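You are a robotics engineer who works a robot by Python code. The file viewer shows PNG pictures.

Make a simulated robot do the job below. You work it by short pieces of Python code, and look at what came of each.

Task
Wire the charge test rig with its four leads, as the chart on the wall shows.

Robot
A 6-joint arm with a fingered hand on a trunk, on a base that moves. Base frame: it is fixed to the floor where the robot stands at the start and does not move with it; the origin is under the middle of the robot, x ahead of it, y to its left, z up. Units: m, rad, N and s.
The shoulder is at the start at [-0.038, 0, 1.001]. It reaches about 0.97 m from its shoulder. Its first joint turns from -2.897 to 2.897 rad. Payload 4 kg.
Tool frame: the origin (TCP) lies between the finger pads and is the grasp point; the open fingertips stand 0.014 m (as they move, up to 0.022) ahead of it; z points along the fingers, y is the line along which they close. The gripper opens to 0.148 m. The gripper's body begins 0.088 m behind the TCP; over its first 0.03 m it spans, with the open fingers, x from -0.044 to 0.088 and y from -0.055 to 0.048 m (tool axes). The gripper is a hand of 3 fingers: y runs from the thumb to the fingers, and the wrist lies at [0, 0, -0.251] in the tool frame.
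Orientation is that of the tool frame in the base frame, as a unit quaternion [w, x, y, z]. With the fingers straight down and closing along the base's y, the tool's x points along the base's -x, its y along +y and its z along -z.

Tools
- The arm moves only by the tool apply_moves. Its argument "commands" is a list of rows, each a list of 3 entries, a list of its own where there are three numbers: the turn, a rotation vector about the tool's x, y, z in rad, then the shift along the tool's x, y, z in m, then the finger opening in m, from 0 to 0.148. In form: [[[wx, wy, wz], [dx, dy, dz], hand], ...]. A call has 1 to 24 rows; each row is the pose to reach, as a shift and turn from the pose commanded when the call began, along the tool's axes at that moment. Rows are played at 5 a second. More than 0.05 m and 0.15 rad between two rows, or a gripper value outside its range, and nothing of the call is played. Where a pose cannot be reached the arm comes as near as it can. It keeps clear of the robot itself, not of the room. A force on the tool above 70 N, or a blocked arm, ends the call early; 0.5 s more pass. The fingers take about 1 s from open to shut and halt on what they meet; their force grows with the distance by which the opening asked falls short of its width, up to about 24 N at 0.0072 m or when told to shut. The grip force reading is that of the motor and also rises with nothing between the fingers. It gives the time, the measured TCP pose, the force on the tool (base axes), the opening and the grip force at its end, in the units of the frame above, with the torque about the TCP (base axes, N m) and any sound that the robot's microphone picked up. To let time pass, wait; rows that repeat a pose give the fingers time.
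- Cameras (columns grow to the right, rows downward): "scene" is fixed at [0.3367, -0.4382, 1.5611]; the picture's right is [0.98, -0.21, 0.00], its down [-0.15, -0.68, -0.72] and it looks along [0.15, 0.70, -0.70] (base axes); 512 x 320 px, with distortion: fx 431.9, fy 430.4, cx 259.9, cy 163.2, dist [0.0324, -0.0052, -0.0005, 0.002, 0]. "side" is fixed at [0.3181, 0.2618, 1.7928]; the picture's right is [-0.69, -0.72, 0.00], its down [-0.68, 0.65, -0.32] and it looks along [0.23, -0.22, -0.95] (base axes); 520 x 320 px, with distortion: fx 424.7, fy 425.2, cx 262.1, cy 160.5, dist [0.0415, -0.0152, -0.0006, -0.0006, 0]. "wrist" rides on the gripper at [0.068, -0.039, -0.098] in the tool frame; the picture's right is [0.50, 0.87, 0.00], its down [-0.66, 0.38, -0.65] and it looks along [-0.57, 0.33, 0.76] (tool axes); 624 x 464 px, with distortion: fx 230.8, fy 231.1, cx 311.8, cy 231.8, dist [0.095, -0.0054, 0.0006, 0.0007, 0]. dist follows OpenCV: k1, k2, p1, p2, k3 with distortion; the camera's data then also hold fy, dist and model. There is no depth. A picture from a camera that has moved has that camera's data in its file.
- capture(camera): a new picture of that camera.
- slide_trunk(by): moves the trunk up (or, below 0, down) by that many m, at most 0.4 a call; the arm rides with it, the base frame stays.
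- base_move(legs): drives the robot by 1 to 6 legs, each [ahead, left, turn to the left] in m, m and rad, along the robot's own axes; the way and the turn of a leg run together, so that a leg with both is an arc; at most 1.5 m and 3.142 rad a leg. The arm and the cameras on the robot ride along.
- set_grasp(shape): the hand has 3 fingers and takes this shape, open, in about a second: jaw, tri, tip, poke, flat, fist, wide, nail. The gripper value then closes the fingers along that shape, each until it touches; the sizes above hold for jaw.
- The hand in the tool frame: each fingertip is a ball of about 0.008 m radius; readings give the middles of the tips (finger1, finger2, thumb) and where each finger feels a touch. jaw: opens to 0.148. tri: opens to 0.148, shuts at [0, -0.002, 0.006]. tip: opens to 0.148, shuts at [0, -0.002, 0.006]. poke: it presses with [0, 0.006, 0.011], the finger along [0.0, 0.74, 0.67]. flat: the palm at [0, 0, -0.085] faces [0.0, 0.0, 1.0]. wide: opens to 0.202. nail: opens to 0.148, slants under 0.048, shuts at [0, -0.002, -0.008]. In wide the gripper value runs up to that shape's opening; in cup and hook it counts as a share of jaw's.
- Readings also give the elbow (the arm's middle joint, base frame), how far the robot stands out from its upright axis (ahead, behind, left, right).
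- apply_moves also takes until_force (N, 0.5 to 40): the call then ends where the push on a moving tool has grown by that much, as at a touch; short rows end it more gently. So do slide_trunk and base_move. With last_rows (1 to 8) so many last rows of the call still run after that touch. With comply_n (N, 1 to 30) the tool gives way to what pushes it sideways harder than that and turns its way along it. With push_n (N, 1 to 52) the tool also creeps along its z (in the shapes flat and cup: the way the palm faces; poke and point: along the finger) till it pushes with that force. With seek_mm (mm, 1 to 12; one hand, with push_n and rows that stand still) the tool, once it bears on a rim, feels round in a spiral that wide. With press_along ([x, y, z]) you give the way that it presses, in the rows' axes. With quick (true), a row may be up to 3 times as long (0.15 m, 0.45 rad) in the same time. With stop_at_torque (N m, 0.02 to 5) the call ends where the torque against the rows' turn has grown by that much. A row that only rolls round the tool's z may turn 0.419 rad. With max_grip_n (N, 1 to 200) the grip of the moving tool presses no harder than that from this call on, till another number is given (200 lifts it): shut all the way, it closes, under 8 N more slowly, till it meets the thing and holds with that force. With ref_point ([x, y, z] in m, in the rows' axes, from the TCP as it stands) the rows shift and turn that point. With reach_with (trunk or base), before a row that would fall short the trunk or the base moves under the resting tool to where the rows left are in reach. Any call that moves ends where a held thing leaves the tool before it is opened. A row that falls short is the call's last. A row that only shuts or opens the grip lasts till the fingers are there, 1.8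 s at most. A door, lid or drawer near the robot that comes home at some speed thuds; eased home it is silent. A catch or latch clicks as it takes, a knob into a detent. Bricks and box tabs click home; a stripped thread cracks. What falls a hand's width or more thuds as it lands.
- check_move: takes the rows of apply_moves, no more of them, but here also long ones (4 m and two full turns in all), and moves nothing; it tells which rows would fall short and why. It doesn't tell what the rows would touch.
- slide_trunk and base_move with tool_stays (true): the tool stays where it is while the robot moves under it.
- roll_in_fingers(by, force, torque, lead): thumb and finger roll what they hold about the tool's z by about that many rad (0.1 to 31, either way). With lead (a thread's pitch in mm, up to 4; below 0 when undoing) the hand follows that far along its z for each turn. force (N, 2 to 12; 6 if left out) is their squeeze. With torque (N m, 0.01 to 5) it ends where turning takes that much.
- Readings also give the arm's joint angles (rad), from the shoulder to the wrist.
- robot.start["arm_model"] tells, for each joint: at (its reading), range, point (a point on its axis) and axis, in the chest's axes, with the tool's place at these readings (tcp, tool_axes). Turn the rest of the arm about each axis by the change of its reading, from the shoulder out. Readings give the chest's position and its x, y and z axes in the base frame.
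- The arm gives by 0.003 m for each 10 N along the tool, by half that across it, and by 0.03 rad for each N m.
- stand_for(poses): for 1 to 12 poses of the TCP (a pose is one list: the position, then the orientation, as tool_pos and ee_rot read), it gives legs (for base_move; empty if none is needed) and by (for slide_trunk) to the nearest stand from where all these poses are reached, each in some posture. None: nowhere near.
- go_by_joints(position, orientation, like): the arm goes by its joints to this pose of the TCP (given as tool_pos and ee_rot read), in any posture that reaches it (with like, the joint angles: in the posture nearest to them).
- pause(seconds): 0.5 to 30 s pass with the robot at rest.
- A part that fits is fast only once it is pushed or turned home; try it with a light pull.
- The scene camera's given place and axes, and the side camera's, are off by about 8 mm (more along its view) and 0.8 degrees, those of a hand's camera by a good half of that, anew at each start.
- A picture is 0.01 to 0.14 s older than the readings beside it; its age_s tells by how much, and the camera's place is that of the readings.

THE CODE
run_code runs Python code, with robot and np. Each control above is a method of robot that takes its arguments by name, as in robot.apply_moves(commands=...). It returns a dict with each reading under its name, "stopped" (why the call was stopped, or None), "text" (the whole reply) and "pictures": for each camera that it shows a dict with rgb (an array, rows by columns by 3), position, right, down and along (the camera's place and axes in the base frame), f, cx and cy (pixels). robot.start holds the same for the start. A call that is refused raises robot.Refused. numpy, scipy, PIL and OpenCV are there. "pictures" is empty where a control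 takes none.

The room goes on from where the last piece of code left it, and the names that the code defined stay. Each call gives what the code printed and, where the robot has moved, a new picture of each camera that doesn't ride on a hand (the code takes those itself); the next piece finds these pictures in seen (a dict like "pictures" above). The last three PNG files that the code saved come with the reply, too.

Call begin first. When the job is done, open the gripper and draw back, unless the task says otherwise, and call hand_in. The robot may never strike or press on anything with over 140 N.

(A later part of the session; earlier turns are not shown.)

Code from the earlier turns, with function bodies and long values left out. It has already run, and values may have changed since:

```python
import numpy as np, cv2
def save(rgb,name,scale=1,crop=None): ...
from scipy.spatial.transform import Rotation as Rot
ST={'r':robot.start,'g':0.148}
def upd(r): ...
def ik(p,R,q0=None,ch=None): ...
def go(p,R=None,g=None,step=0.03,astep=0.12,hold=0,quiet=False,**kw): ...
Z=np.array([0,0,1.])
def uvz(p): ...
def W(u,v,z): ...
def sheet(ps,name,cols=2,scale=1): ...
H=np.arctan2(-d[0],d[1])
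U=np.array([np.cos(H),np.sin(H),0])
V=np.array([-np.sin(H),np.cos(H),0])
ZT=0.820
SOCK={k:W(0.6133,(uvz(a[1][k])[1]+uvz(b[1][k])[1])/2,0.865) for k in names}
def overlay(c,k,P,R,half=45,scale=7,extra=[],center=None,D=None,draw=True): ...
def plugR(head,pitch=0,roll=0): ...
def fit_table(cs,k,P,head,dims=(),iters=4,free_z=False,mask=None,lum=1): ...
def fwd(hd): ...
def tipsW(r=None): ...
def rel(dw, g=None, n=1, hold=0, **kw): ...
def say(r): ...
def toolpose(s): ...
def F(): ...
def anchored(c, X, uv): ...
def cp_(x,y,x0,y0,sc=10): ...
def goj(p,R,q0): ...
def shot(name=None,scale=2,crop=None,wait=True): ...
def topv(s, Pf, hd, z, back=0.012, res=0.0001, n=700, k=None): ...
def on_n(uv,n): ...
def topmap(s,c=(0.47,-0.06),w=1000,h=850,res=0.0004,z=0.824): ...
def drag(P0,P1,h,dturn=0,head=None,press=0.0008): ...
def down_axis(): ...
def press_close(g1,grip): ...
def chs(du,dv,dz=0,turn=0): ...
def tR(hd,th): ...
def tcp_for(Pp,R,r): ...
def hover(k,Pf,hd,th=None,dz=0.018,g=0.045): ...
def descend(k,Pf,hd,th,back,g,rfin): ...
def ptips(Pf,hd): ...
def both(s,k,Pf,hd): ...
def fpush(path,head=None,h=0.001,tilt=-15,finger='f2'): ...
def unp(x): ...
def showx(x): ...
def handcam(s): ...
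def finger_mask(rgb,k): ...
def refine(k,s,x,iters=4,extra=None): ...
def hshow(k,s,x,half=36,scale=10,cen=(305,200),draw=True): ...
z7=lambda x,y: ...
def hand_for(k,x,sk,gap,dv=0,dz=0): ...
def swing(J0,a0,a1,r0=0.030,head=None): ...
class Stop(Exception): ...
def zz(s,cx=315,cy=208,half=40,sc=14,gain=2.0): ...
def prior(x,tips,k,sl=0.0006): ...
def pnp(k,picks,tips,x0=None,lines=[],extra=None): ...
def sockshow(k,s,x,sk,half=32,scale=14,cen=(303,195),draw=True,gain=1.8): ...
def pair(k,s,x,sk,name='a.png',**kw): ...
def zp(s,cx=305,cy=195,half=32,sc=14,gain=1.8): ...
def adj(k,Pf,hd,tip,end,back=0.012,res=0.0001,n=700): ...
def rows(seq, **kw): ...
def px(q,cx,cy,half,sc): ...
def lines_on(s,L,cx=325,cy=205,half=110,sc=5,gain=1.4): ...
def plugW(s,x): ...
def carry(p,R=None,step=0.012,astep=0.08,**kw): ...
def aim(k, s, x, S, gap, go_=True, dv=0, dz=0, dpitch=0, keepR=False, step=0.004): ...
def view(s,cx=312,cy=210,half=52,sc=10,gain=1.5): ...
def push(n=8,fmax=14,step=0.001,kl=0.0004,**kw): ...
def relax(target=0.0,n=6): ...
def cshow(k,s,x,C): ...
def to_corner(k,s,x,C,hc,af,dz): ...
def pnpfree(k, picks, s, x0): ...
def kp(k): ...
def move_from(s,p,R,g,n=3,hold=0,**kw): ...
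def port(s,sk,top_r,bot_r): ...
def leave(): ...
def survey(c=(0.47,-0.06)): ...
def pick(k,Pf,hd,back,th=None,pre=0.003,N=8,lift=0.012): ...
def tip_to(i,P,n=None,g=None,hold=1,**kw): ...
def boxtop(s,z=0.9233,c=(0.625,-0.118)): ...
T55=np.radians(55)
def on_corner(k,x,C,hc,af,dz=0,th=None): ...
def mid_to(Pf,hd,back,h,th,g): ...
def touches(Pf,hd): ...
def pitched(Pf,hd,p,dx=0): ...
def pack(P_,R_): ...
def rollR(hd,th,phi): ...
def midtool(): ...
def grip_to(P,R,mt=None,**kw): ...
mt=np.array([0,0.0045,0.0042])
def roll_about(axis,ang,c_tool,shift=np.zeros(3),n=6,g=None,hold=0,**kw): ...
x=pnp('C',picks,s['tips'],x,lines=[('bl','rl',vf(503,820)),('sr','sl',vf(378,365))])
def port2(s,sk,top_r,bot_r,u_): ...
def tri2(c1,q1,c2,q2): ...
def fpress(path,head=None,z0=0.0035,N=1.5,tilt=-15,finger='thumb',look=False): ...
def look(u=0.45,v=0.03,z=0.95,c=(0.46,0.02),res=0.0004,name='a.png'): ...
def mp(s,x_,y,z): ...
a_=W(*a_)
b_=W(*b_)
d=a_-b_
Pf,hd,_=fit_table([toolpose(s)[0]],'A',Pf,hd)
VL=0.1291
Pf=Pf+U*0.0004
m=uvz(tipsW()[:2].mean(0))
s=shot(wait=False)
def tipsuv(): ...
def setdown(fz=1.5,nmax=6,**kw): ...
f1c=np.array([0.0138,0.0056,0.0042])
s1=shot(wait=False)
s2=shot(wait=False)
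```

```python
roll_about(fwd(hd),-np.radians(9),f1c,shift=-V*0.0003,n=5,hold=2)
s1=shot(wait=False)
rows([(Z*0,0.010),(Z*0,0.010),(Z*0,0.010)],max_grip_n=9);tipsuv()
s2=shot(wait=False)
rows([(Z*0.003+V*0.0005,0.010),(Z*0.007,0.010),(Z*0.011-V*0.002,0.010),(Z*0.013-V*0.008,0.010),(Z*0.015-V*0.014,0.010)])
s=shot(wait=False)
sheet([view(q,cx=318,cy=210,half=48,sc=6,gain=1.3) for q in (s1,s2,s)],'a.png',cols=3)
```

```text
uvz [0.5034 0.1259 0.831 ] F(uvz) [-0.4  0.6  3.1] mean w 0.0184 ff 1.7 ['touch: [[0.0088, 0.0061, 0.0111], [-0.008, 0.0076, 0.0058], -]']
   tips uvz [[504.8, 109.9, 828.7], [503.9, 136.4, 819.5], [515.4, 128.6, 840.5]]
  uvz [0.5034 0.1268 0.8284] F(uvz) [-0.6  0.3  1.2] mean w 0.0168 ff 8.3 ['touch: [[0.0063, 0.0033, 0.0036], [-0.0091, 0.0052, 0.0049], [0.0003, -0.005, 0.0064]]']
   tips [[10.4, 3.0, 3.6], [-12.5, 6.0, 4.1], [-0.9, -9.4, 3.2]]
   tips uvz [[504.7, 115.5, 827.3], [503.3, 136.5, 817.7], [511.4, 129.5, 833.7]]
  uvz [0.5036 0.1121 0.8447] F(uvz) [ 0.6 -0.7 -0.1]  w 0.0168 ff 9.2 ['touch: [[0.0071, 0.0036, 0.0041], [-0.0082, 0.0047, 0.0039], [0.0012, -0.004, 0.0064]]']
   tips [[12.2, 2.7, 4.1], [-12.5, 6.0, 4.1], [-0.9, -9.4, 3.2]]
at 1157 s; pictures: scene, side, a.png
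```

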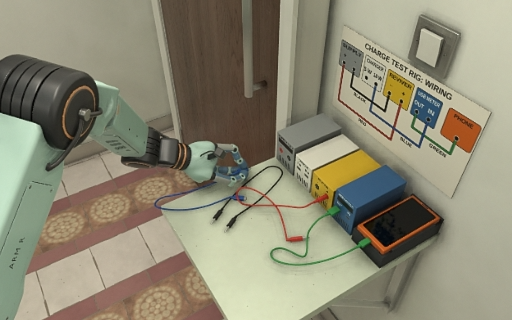

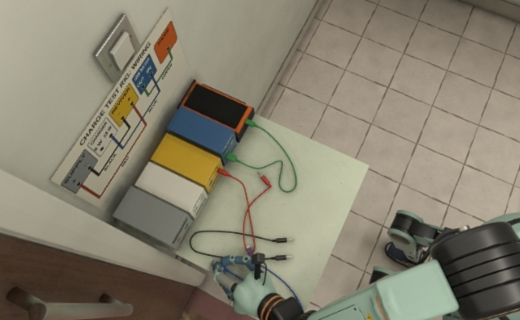

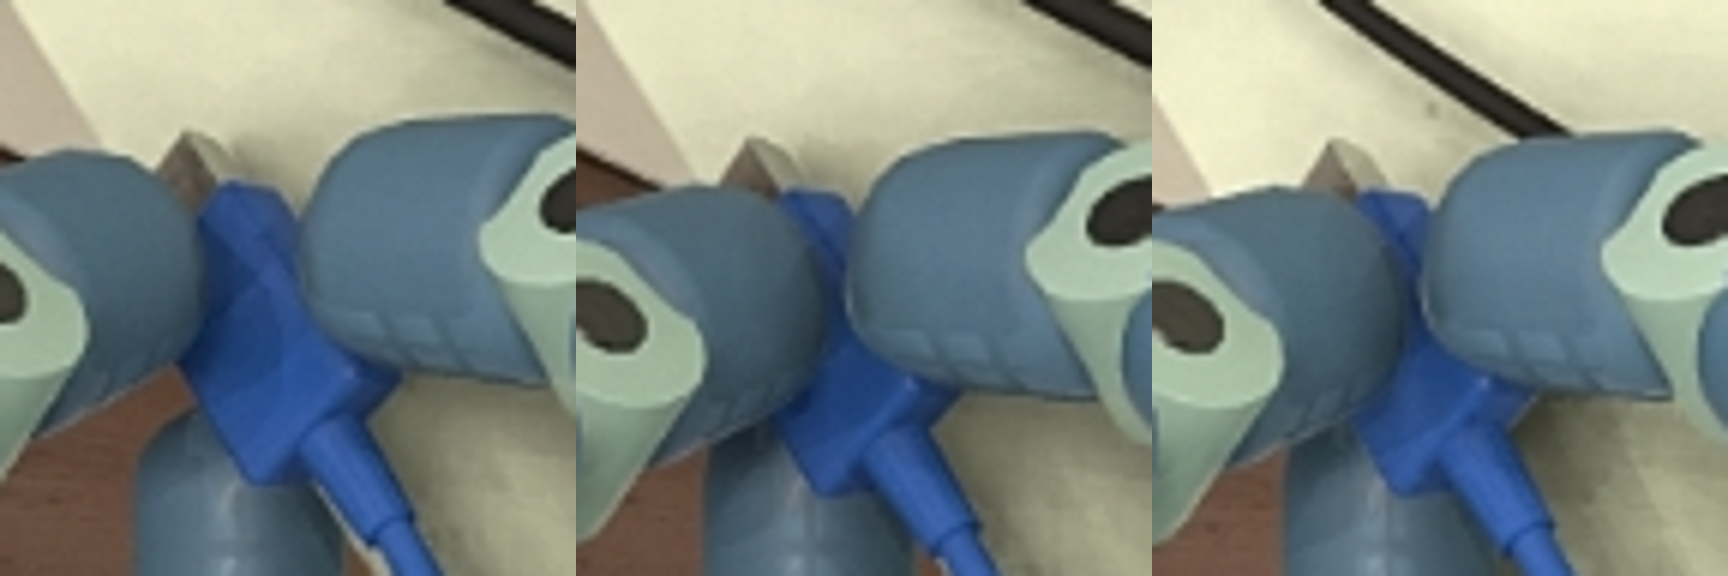

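```python
grip_to(W(0.535,0.075,0.862),tR(H,np.radians(58)),mt,step=0.007,astep=0.06,max_grip_n=12);say(ST['r'])
upd(robot.pause(seconds=1.0));s=shot();say(ST['r'])
save(view(s,cx=318,cy=210,half=44,sc=12,gain=1.5),'b.png')
```

```text
uvz [0.5333 0.0754 0.8692] F(uvz) [-0.2  0.6 -0.4]  w 0.0158 ff 11.3 ['touch: [[0.0075, 0.003, 0.0038], [-0.0101, 0.0053, 0.0045], [0.0005, -0.0026, 0.0064]]']
  uvz [0.5333 0.0754 0.8693] F(uvz) [-0.4 -0.3  0.2] mean w 0.0157 ff 11.9 ['touch: [[0.0067, 0.0041, 0.0038], [-0.0093, 0.0059, 0.0041], [-0.0005, -0.0025, 0.0067]]']
at 1161 s; pictures: scene, side, b.png
```

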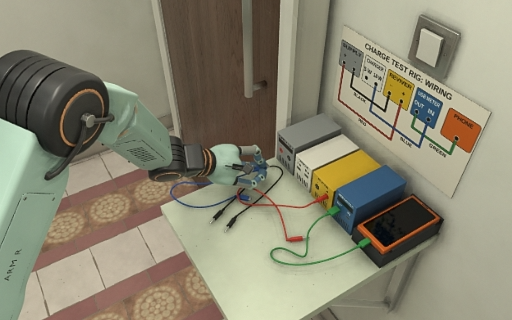

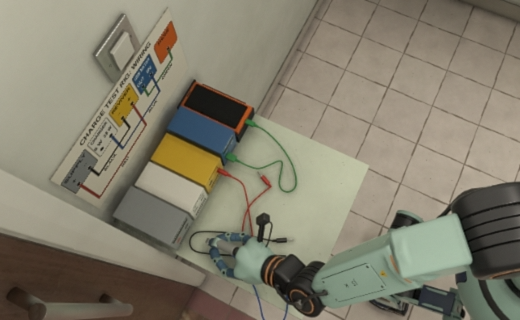

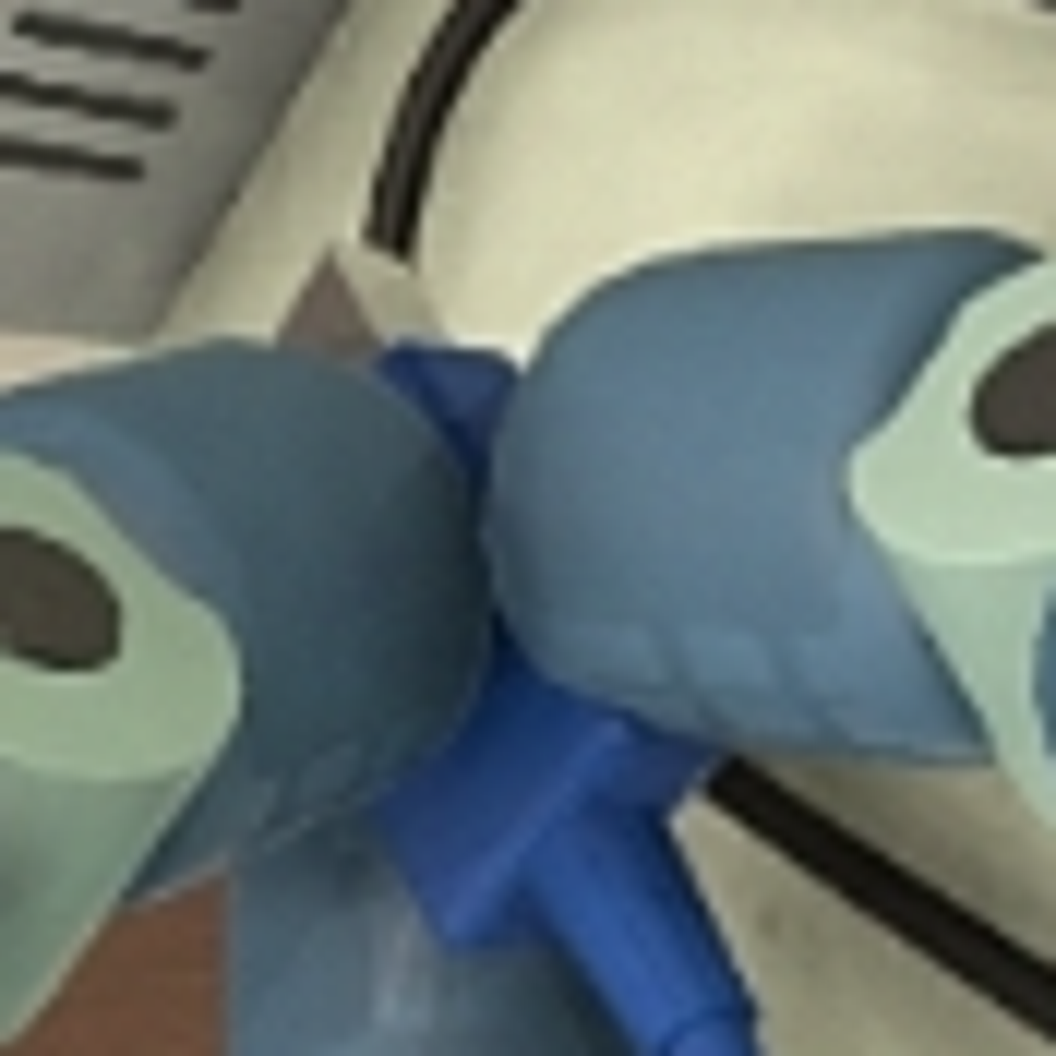

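```python
vf=view.f
picks={'sr':vf(332,248),'srb':vf(410,265),'br':vf(400,345),'brb':vf(510,355),'rl':vf(448,940),'rr':vf(625,722),'end':vf(700,1048)}
x=pnp('A',picks,s['tips'],x,lines=[('bl','rl',vf(378,820)),('sr','sl',vf(280,340)),('rrb','rlb',vf(700,775))])
Pw,Rw=plugW(s,x);print('tips in plug frame',((tipsW()-Pw)@Rw*1000).round(1).tolist(),np.degrees(Rot.from_matrix(plugR(H).T@Rw).as_euler('ZYX')).round(1))
save(hshow('A',s,x,half=46,scale=9,cen=(318,212)),'a.png')
p,R=hand_for('A',x,'18W',0.007)
print(uvz(p),ik(p,R),np.degrees(np.arccos(-R[2,2])));assert ik(p,R)[1]<1e-3
carry(p-U*0.018+Z*0.012+V*0.02,R,step=0.008,astep=0.06);say(ST['r'])
carry(p,R,step=0.005);say(ST['r'])
s=shot();say(ST['r'])
pair('A',s,x,'18W',name='c.png',half=46,scale=10,cen=(312,206),gain=1.5)
```

```text
plug in hand: front face fwd/left/up mm [ 16.1   2.3 -10.4] yaw,pitch,roll deg [  1.5 -18.2  -0.7]
  res [ 0.1 -0.5 -0.3 -0.8 -0.  -0.3  0.9  1.1 -0.2  2.  -0.6 -0.3 -0.2 -1.8
  0.1 -0.4  0.8  0.6  0.3 -0.8 -0. ]
  sd [0.4 0.4 0.6 0.7 0.7 1.4]
tips in plug frame [[-16.9, -11.0, -0.0], [-16.7, 13.0, -1.8], [-12.2, -0.3, 11.4]] [ 1.3  5.2 -0.9]
[ 0.5787 -0.0052  0.8698] (array([-0.4062,  0.5528,  0.    ,  1.9302, -2.496 ,  0.7192, -0.3668]), 1.1506513903734987e-11) 63.19193119694935
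  uvz [0.5606 0.0152 0.88  ] F(uvz) [0.2 0.3 0. ]  w 0.0158 ff 11.9 ['touch: [[0.0072, 0.0028, 0.0042], [-0.0094, 0.0056, 0.0044], [0.0004, -0.0026, 0.0051]]']
  uvz [ 0.5801 -0.005   0.8713] F(uvz) [-0.1  0.3 -1.4]  w 0.0157 ff 12.2 ['touch: [[0.007, 0.0025, 0.004], [-0.009, 0.0059, 0.004], [-0.0001, -0.0026, 0.0065]]']
  uvz [ 0.5798 -0.0048  0.8715] F(uvz) [-0.  -0.2 -0.3] mean w 0.0158 ff 11.7 ['touch: [[0.0071, 0.0032, 0.0042], [-0.0091, 0.0067, 0.004], [0.0007, -0.0022, 0.0057]]']
  tip rel socket mm [-6.6 -1.   1. ] yaw,-pitch,roll [ 0.1 -0.   0.2]
  tip rel socket mm [-6.6 -1.   1. ] yaw,-pitch,roll [ 0.1 -0.   0.2]
at 1165 s; pictures: scene, side, a.png, c.png
```

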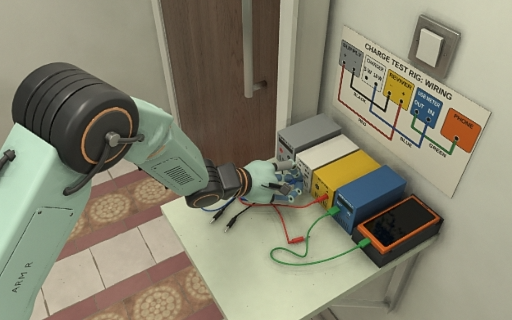

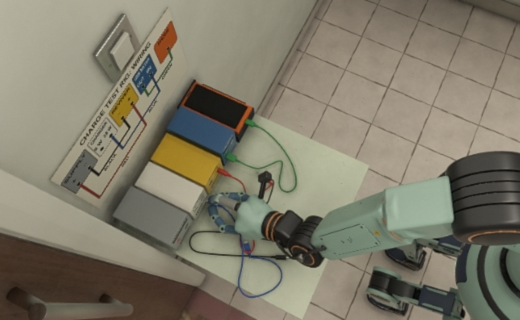

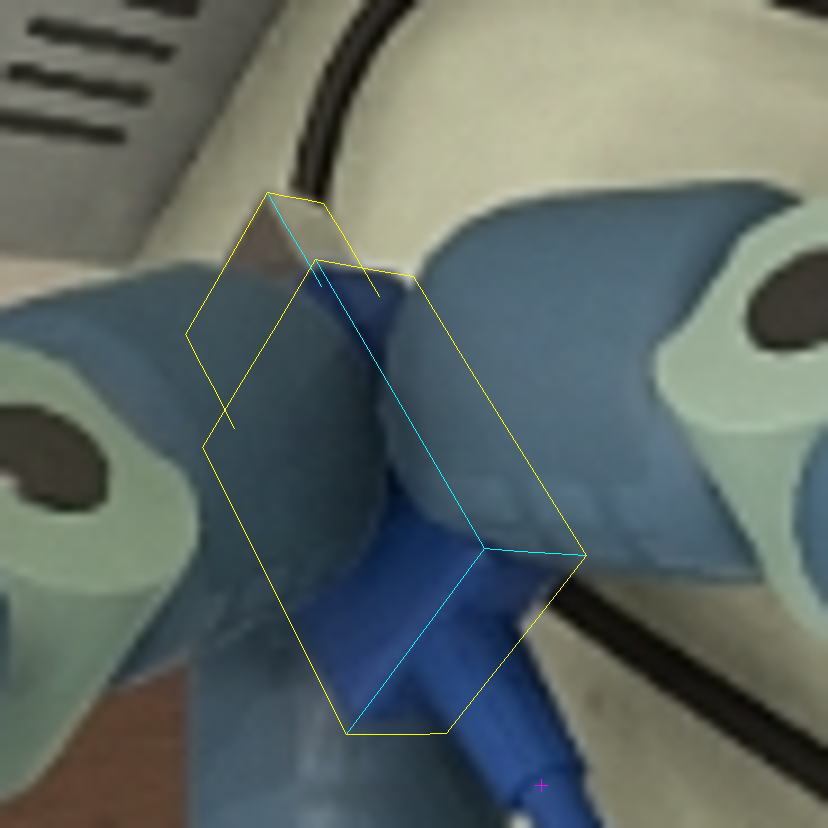

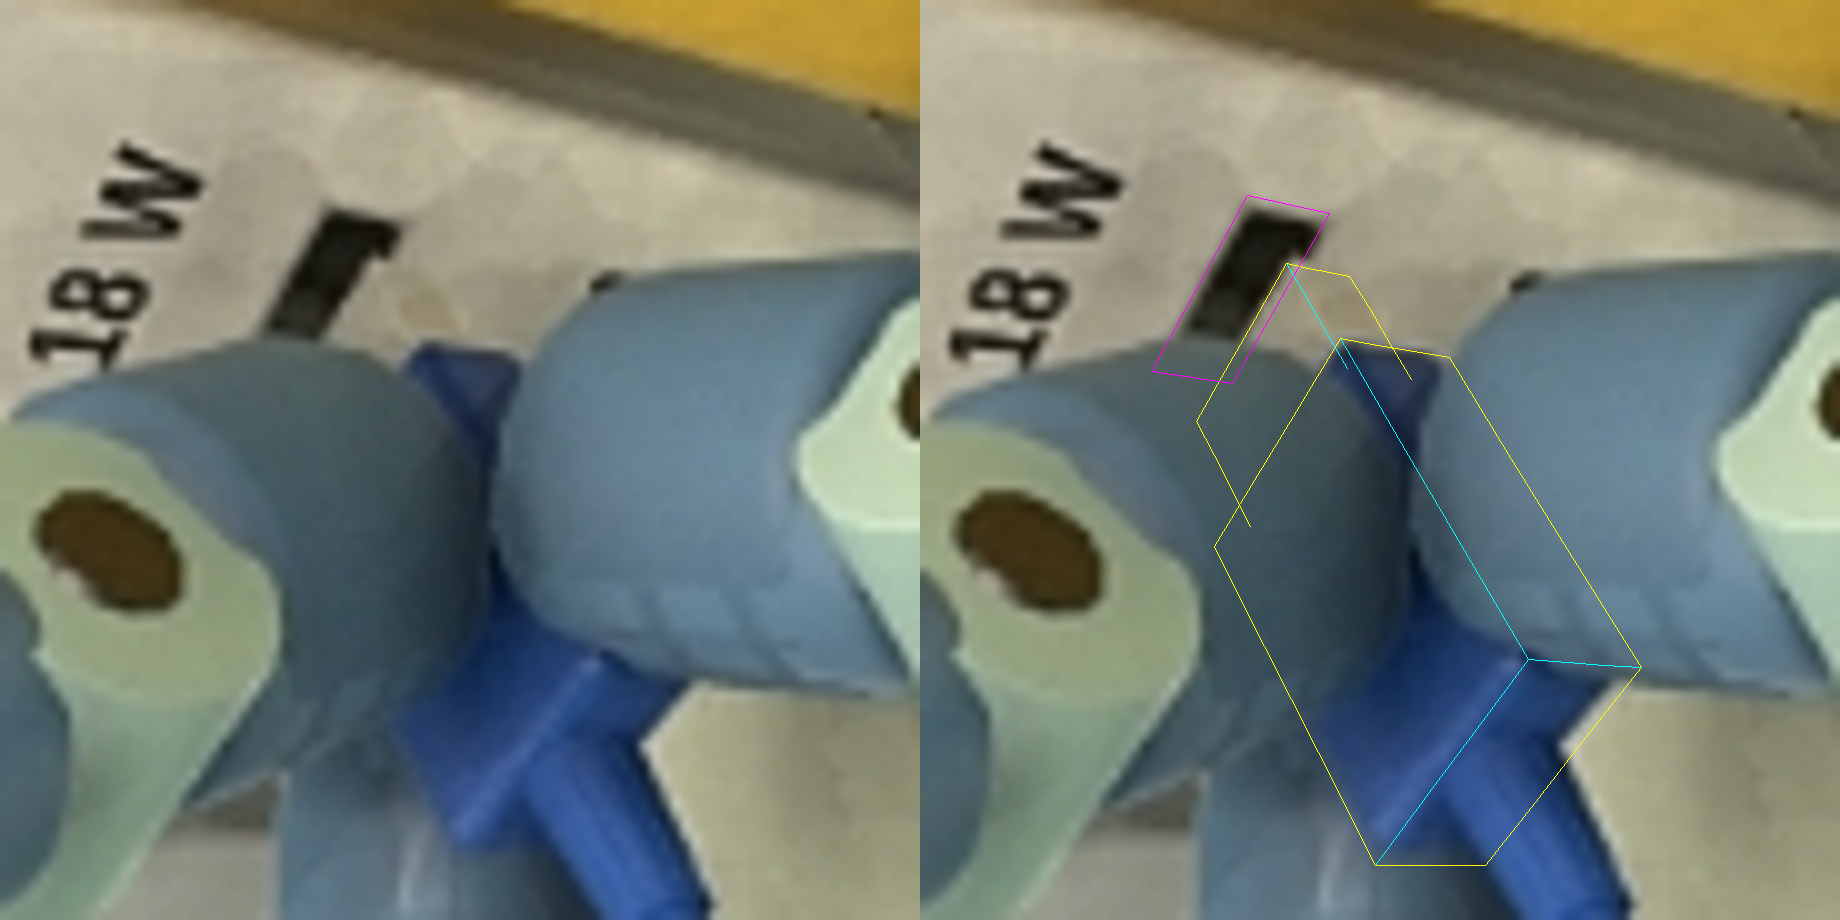

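```python
vf=sockshow.f
S=port2(s,'18W',vf(328,203),vf(406,218),0.6133)
aim('A',s,x,S,0.003,keepR=True,dz=0.0002,step=0.002);SOCK['18W']=S
ss=[shot()];say(ST['r'])
for i in range(5):
    rel(U*0.001,hold=3);ss.append(shot(wait=False))
    if F()[0]<-1.0: break
sheet([view(q,cx=306,cy=192,half=24,sc=11,gain=1.5) for q in ss],'b.png',cols=3)
```

```text
port [ 0.6133 -0.0028  0.8649] h 5.6
  aim: shift mm [ 3.6  1.4 -0.9] turn deg [0. 0. 0.] hand tilt 63.2 TCP [ 0.5827 -0.0048  0.8698]
  uvz [ 0.5834 -0.0041  0.8688] F(uvz) [ 0.1 -0.1  0.4]  w 0.0158 ff 12.5 ['touch: [[0.0069, 0.0044, 0.0038], [-0.0084, 0.0057, 0.0039], [0.0001, -0.0033, 0.0064]]']
  uvz [ 0.5831 -0.0042  0.8689] F(uvz) [ 0.  -0.1  0. ] mean w 0.0159 ff 11.5 ['touch: [[0.0076, 0.0034, 0.003], [-0.0095, 0.0058, 0.0039], [-0.0007, -0.0029, 0.0062]]']
  uvz [ 0.5824 -0.0042  0.8689] F(uvz) [ 0.2  0.2 -0.1] mean w 0.0159 ff 11.9 ['touch: [[0.0071, 0.0038, 0.0035], [-0.0088, 0.006, 0.0047], [0.0004, -0.003, 0.0061]]']
  uvz [ 0.5848 -0.0043  0.8695] F(uvz) [0. 0. 0.] mean w 0.016 ff 11.9 ['touch: [[0.0062, 0.0037, 0.0038], [-0.0087, 0.0065, 0.004], [-0.0004, -0.0037, 0.0067]]']
  uvz [ 0.5862 -0.0037  0.8697] F(uvz) [-0.4  0.3 -0.5] mean w 0.0163 ff 11.8 ['touch: [[0.0067, 0.0023, 0.0042], [-0.0098, 0.0049, 0.0042], [-0.0001, -0.003, 0.005]]']
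  uvz [ 0.5858 -0.0053  0.8716] F(uvz) [-1.9  0.6 -0.4] mean w 0.0155 ff 12.5 ['touch: [[0.0074, 0.0034, 0.0038], [-0.0092, 0.005, 0.0046], [0.0006, -0.0016, 0.0051]]']
at 1170 s; pictures: scene, side, b.png
```

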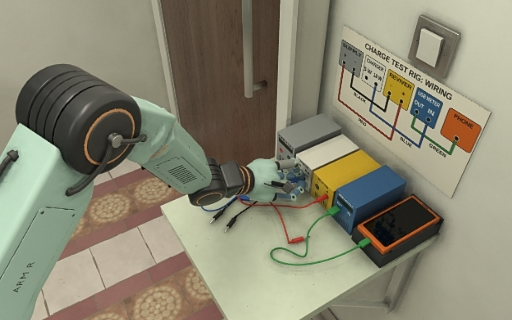

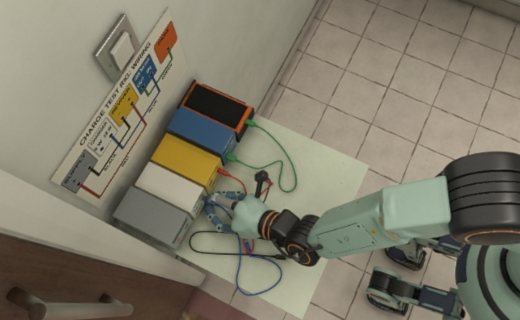

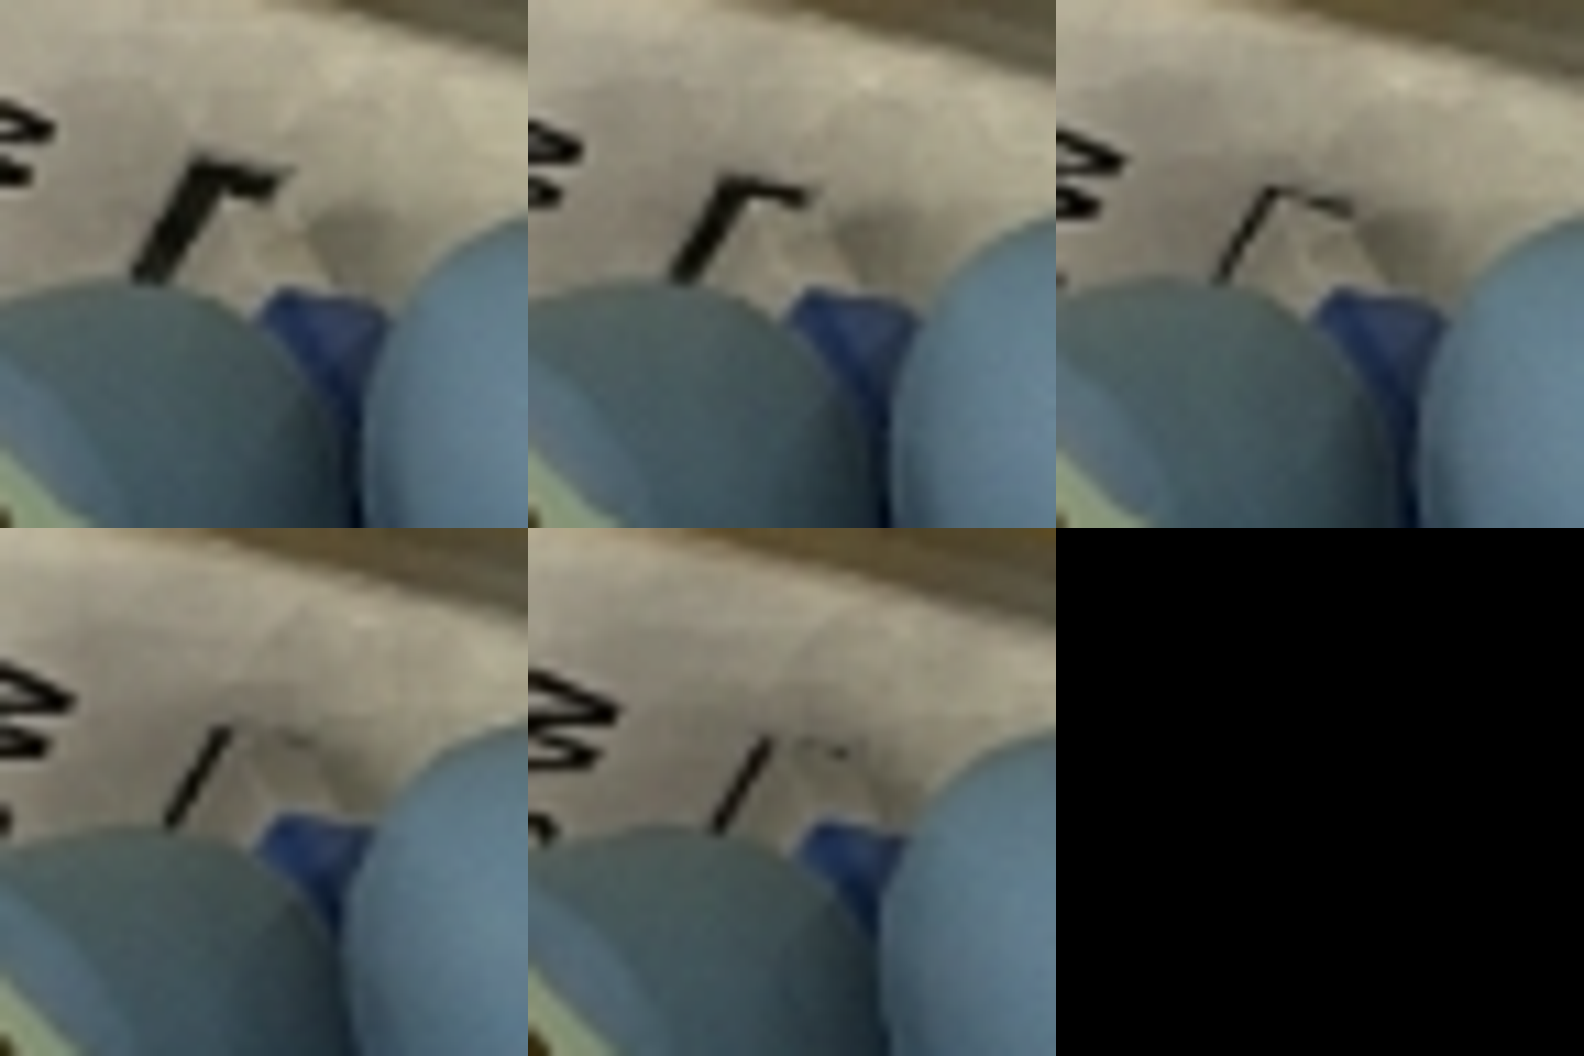

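```python
ss=[]
for i in range(16):
    r=push(1,fmax=16,max_grip_n=15)
    if i%3==0: ss.append(shot(wait=False))
    if F()[0]<-14 or 'heard' in r['text']: break
ss.append(shot(wait=False))
sheet([view(q,cx=314,cy=208,half=42,sc=7,gain=1.5) for q in ss],'a.png',cols=3)
```

```text
uvz [ 0.5864 -0.005   0.8716] F(uvz) [-2.5  0.2 -0.3] mean w 0.0161 ff 14.7 ['touch: [[0.0069, 0.003, 0.0027], [-0.0099, 0.0047, 0.0042], [-0.0002, -0.0022, 0.004]]']
  uvz [ 0.5883 -0.0028  0.8693] F(uvz) [-3.3  0.5 -0.1] mean w 0.0161 ff 14.9 ['touch: [[0.0071, 0.0031, 0.0026], [-0.0089, 0.0055, 0.0043], [-0.0004, -0.0013, 0.0043]]']
  uvz [ 0.5881 -0.004   0.871 ] F(uvz) [-4.5  0.6 -0.5] mean w 0.0153 ff 14.8 ['touch: [[0.0071, 0.0046, 0.0029], [-0.0098, 0.0059, 0.0036], [0.0002, -0.0012, 0.0041]]']
  uvz [ 0.5883 -0.0039  0.8713] F(uvz) [-5.6  0.6 -0.5] mean w 0.0163 ff 14.6 ['touch: [[0.0071, 0.0038, 0.003], [-0.0088, 0.0063, 0.0046], [0.0001, -0.001, 0.004]]']
  uvz [ 0.5885 -0.0038  0.8715] F(uvz) [-6.  -0.1  0. ] mean w 0.0158 ff 15.0 ['touch: [[0.0077, 0.0039, 0.0029], [-0.0093, 0.0058, 0.0038], [0.0002, -0.0011, 0.0043]]']
  uvz [ 0.5906 -0.0027  0.8701] F(uvz) [-7.1 -0.5  0.1] mean w 0.0157 ff 15.2 ['touch: [[0.0076, 0.0039, 0.0032], [-0.0086, 0.0052, 0.0039], [0.0007, -0.0023, 0.0055]]']
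  uvz [ 0.591  -0.0028  0.8701] F(uvz) [-6.9  0.  -0.9] mean w 0.0154 ff 14.5 ['touch: [[0.0072, 0.0038, 0.0033], [-0.0091, 0.0061, 0.0039], [0.0002, -0.0027, 0.007]]']
  uvz [ 0.5912 -0.0037  0.8695] F(uvz) [-7.7 -0.3 -0.5] mean w 0.0163 ff 14.8 ['touch: [[0.007, 0.0047, 0.0031], [-0.0084, 0.0064, 0.0033], [0.0003, -0.0017, 0.0048]]']
  uvz [ 0.5923 -0.0022  0.8696] F(uvz) [-9.3 -0.1 -0.4] mean w 0.0166 ff 15.6 ['touch: [[0.0071, 0.0043, 0.0028], [-0.0087, 0.006, 0.0039], [0.0, -0.0023, 0.0048]]']
  uvz [ 0.5927 -0.0023  0.8696] F(uvz) [-9.9  0.  -0.2] mean w 0.0167 ff 15.0 ['touch: [[0.0069, 0.0047, 0.0027], [-0.009, 0.0075, 0.004], [-0.0007, -0.0019, 0.0067]]']
  uvz [ 0.5942 -0.003   0.87  ] F(uvz) [-8.3  0.8 -0.6] mean w 0.0172 ff 15.0 ['touch: [[0.007, 0.0041, 0.0032], [-0.0091, 0.0063, 0.0047], [-0.0002, -0.0016, 0.0068]]']
  uvz [ 0.5963 -0.0029  0.8696] F(uvz) [-7.9 -0.1 -0.9] mean w 0.0171 ff 14.4 ['touch: [[0.0067, 0.0029, 0.0033], [-0.0091, 0.0057, 0.0041], [-0.0001, -0.0007, 0.0042]]', 'heard: snap']
at 1183 s; pictures: scene, side, a.png
```

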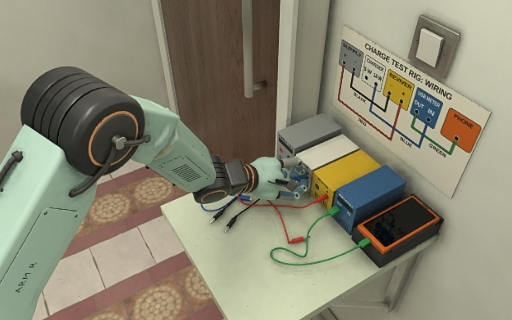

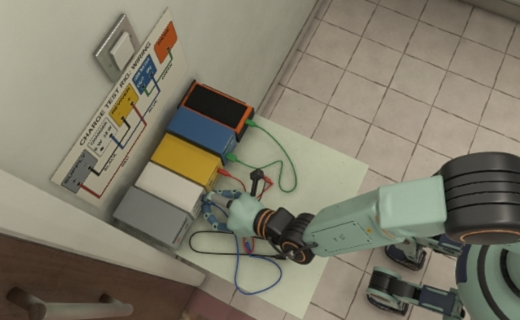

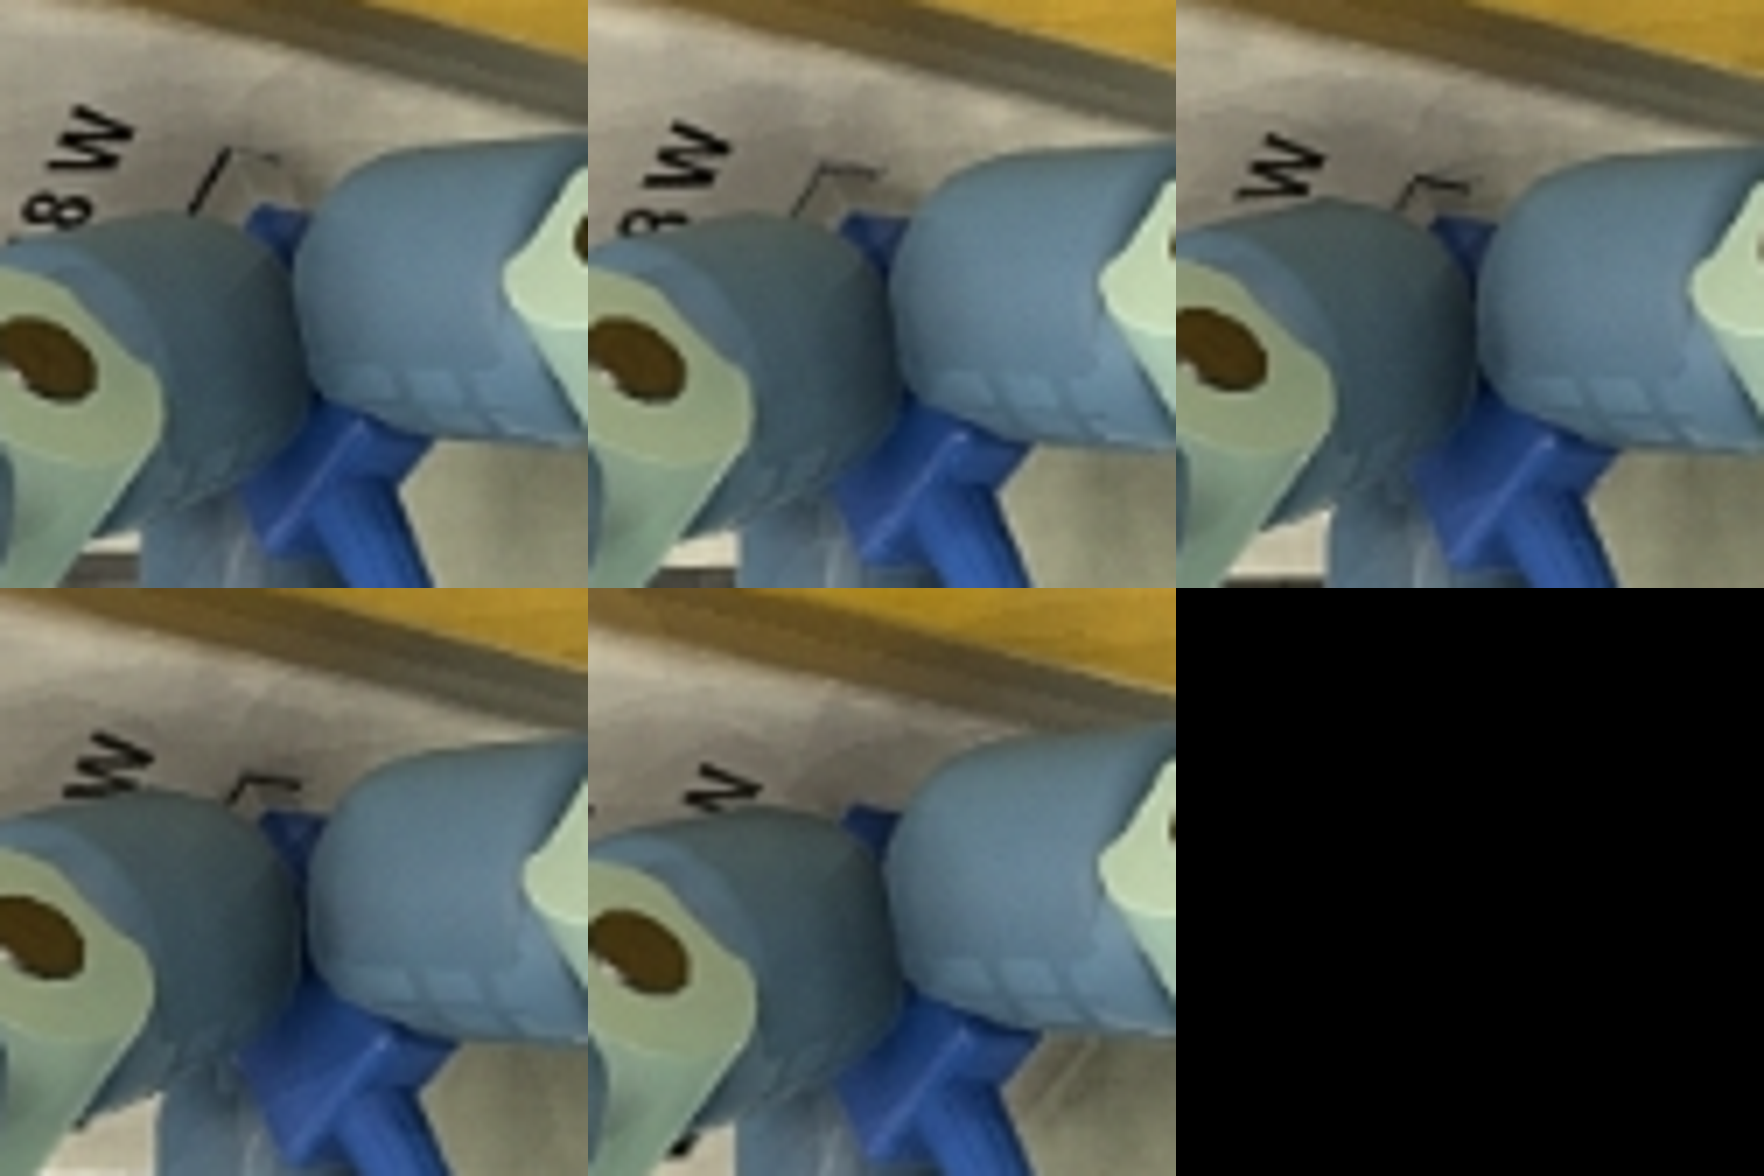

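```python
import io,contextlib
def quiet(fn,*a,**k):
    b=io.StringIO()
    with contextlib.redirect_stdout(b): r=fn(*a,**k)
    for l_ in b.getvalue().split('\n'):
        if l_: print(l_.split("['touch")[0],'SNAP' if 'heard' in l_ else '','STOP' if 'stopped' in l_ else '')
    return r
quiet(push,7,fmax=13.5)
quiet(relax,2.0,n=10);print('pull',F());quiet(relax,0)
rows([(-U*0.0005,0.022),(-U*0.0025,0.027),(-U*0.004+Z*0.001,0.030),(-U*0.004+Z*0.002,0.030)])
s1=shot(wait=False)
rel(Z*0.022-U*0.006,n=4)
s=shot()
sheet([view(q,cx=320,cy=208,half=55,sc=7,gain=1.5) for q in (s1,s)],'b.png')
leave();s=look(0.44,0.03,0.95)
```

```text
uvz [ 0.5968 -0.0032  0.8707] F(uvz) [-9.3  0.1  0.4] mean w 0.0164 ff 14.8   
  uvz [ 0.597  -0.0033  0.8706] F(uvz) [-9.7 -0.6  0. ] mean w 0.0169 ff 15.4   
  uvz [ 0.5971 -0.0033  0.8706] F(uvz) [-10.7  -0.4   0.4] mean w 0.0163 ff 15.3   
  uvz [ 0.5978 -0.0033  0.8711] F(uvz) [-13.4  -1.4   0.7] mean w 0.0168 ff 14.9   
  uvz [ 0.5986 -0.0025  0.8716] F(uvz) [-15.6  -1.   -0.2] mean w 0.0163 ff 15.6   
  uvz [ 0.5984 -0.0026  0.8714] F(uvz) [-11.3  -0.7   0. ] mean w 0.0161 ff 14.8   
  uvz [ 0.5978 -0.0044  0.8704] F(uvz) [-8.4  0.7 -0.1] mean w 0.0162 ff 15.2   
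  uvz [ 0.5973 -0.0046  0.8702] F(uvz) [-4.  -0.   0.5] mean w 0.0161 ff 15.0   
  uvz [ 0.5957 -0.004   0.8705] F(uvz) [-0.1  1.5 -0.3] mean w 0.0166 ff 14.7   
  uvz [ 0.5954 -0.0038  0.8704] F(uvz) [ 1.5 -0.2  0.4] mean w 0.0165 ff 15.3   
pull [ 1.4824 -0.191   0.44  ]
  uvz [ 0.5953 -0.0037  0.8704] F(uvz) [ 1.4 -0.5  0. ] mean w 0.0155 ff 14.7   
  uvz [ 0.5955 -0.0037  0.8704] F(uvz) [ 0.7 -0.1  0.3] mean w 0.0172 ff 15.5   
  uvz [ 0.5904 -0.004   0.8719] F(uvz) [-3.5  0.4 -2. ]  w 0.0293 ff 0.1 ['touch: [-, -, [-0.004, -0.021, 0.0135]]']
   tips [[19.9, 11.0, 5.9], [-20.0, 10.8, 6.4], [0.0, -19.7, 4.2]]
  uvz [ 0.5862 -0.0036  0.8926] F(uvz) [ 0.5  0.  -0.1]  w 0.0311 ff 0.1 []
  uvz [ 0.5765 -0.0029  0.9235] F(uvz) [ 0.1 -0.8  0.1]  w 0.0307 ff 0.0 []
at 1203 s; pictures: scene, side, b.png, a.png
```

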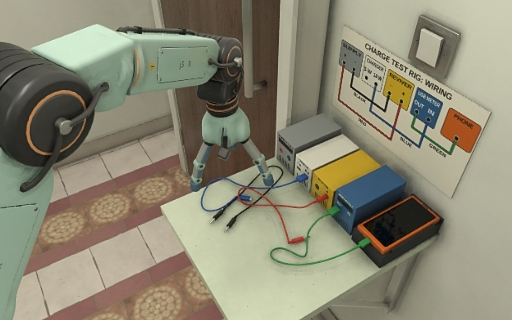

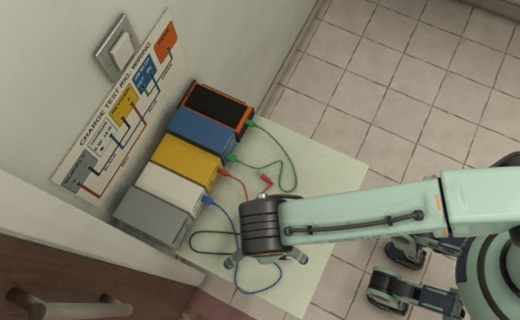

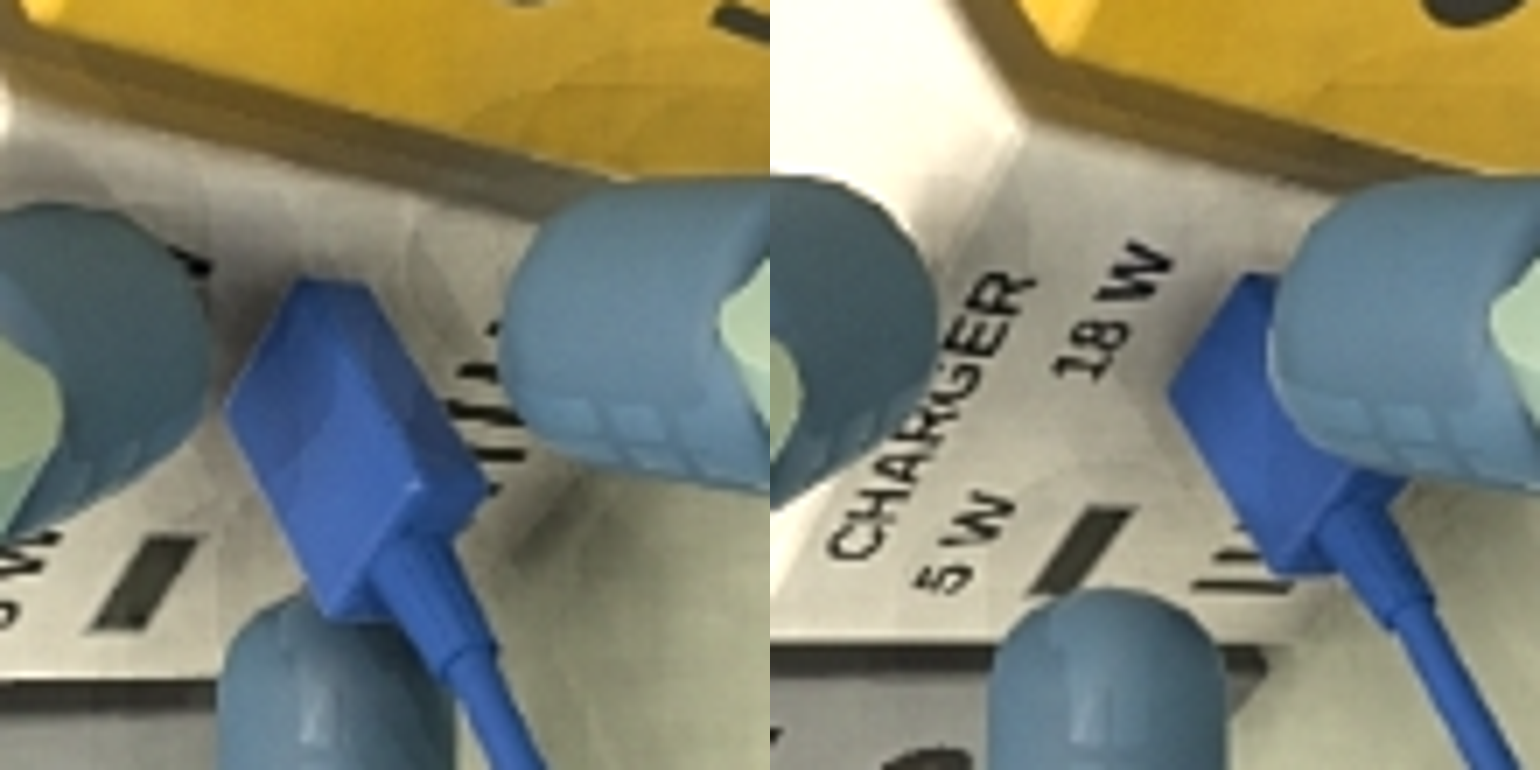

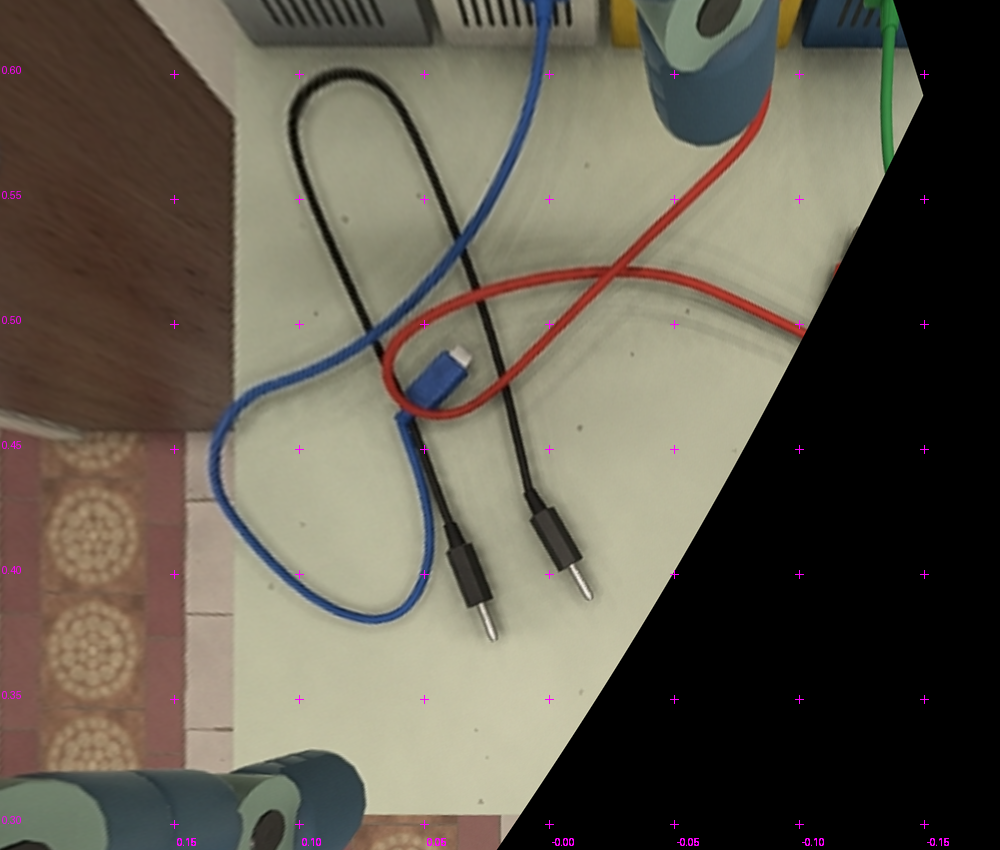

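```python
q=mp(s,427,565,0.8218);print(q)
s0,s1=fpress([(q[0],q[1]),(q[0]-0.035,q[1]+0.026),(q[0]-0.066,q[1]+0.056)],N=1.5,tilt=-12)
s=look(0.42,0.03,0.95)
```

```text
[0.4038 0.0498 0.8218]
(array([-0.5036,  0.4105,  0.    ,  1.7518,  0.0115,  0.9946, -2.6392]), 6.104745394922636e-13)
  ! ["stopped in row 9: the force on the tool changed by as much as was asked; the commanded pose now lies on the row's line, as far along as the tool got"]
  uvz [0.326  0.0487 0.8537] F(uvz) [-0.2  0.1  1.6] mean w 0.1476 ff 0.1 []
   tips uvz [[285.0, -21.9, 856.0], [284.2, 119.4, 856.6], [405.5, 48.4, 830.7]]
  uvz [0.2896 0.0743 0.8543] F(uvz) [-0.3 -1.2  1.7]  w 0.148 ff 0.0 []
  uvz [0.2594 0.1058 0.8532] F(uvz) [ 0.  -0.8  1. ]  w 0.1481 ff 0.1 []
  uvz [0.2593 0.1035 0.892 ] F(uvz) [-0.6 -0.7 -0.4]  w 0.1479 ff 0.1 []
at 1221 s; pictures: scene, side, a.png
```

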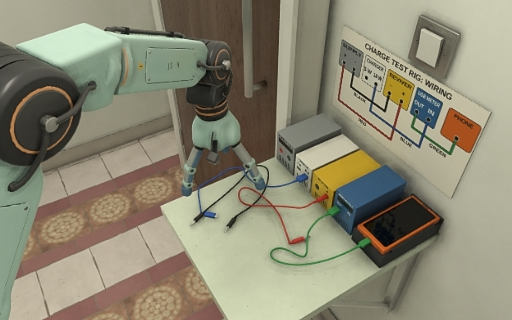

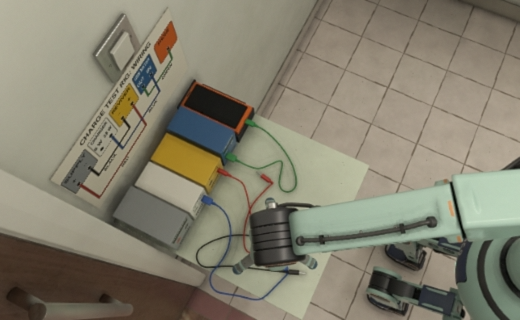

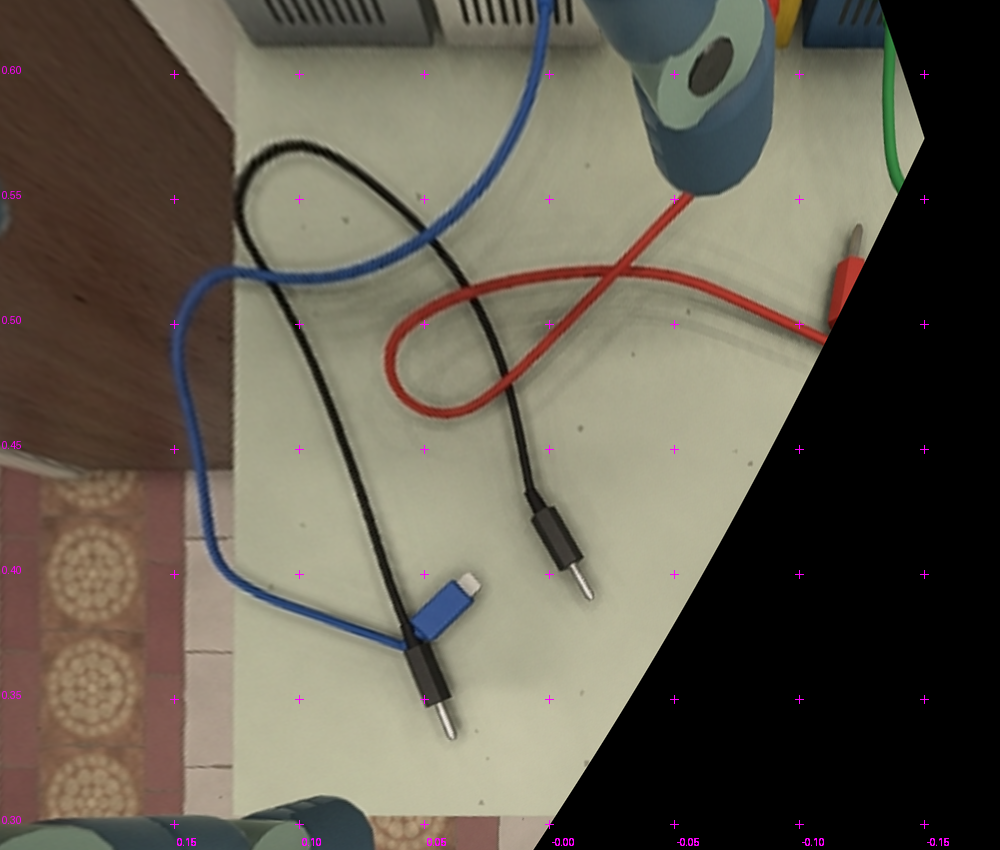

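```python
a_=W(*mp(s,453,740,0.824));b_=W(*mp(s,405,625,0.829))
d=a_-b_;hb=np.arctan2(d[1],d[0]);Pb=a_-fwd(hb)*0.016;Pb[2]=ZT+0.0049;print(uvz(Pb),np.degrees(hb-H))
hr=hb+np.pi;T35=np.radians(35)
R=tR(hr,T35);T,_=mid_to(Pb,hr,-0.013,0.035,T35,0.02);print(ik(T,R),ik(T+U*0.085+V*0.03,R))
assert ik(T,R)[1]<1e-3
go(T+Z*0.05,R,g=0.05,quiet=True);go(T,R,quiet=True);print(ST['r']['joint angles'])
s2=shot();save(s2['rgb'],'a.png',2)
c=toolpose(s2)[0];save(overlay(dict(c,rgb=np.clip(c['rgb']*1.6,0,255).astype('u1')),'B',Pb,plugR(hb),60,7),'b.png');print(overlay.o)
```

```text
[0.3488 0.0442 0.8249] -159.4388775219853
(array([-0.5723,  0.186 ,  0.    ,  2.2994, -2.0772,  0.2348, -0.9389]), 5.1768354453769205e-12) (array([-0.5252,  0.3389,  0.    ,  2.0045, -1.4552,  0.1731, -1.6087]), 6.144990772796576e-11)
[-0.571, 0.183, 0.0, 2.295, -2.065, 0.227, -0.955]
(298, 160, 7)
at 1225 s; pictures: scene, side, a.png, b.png
```

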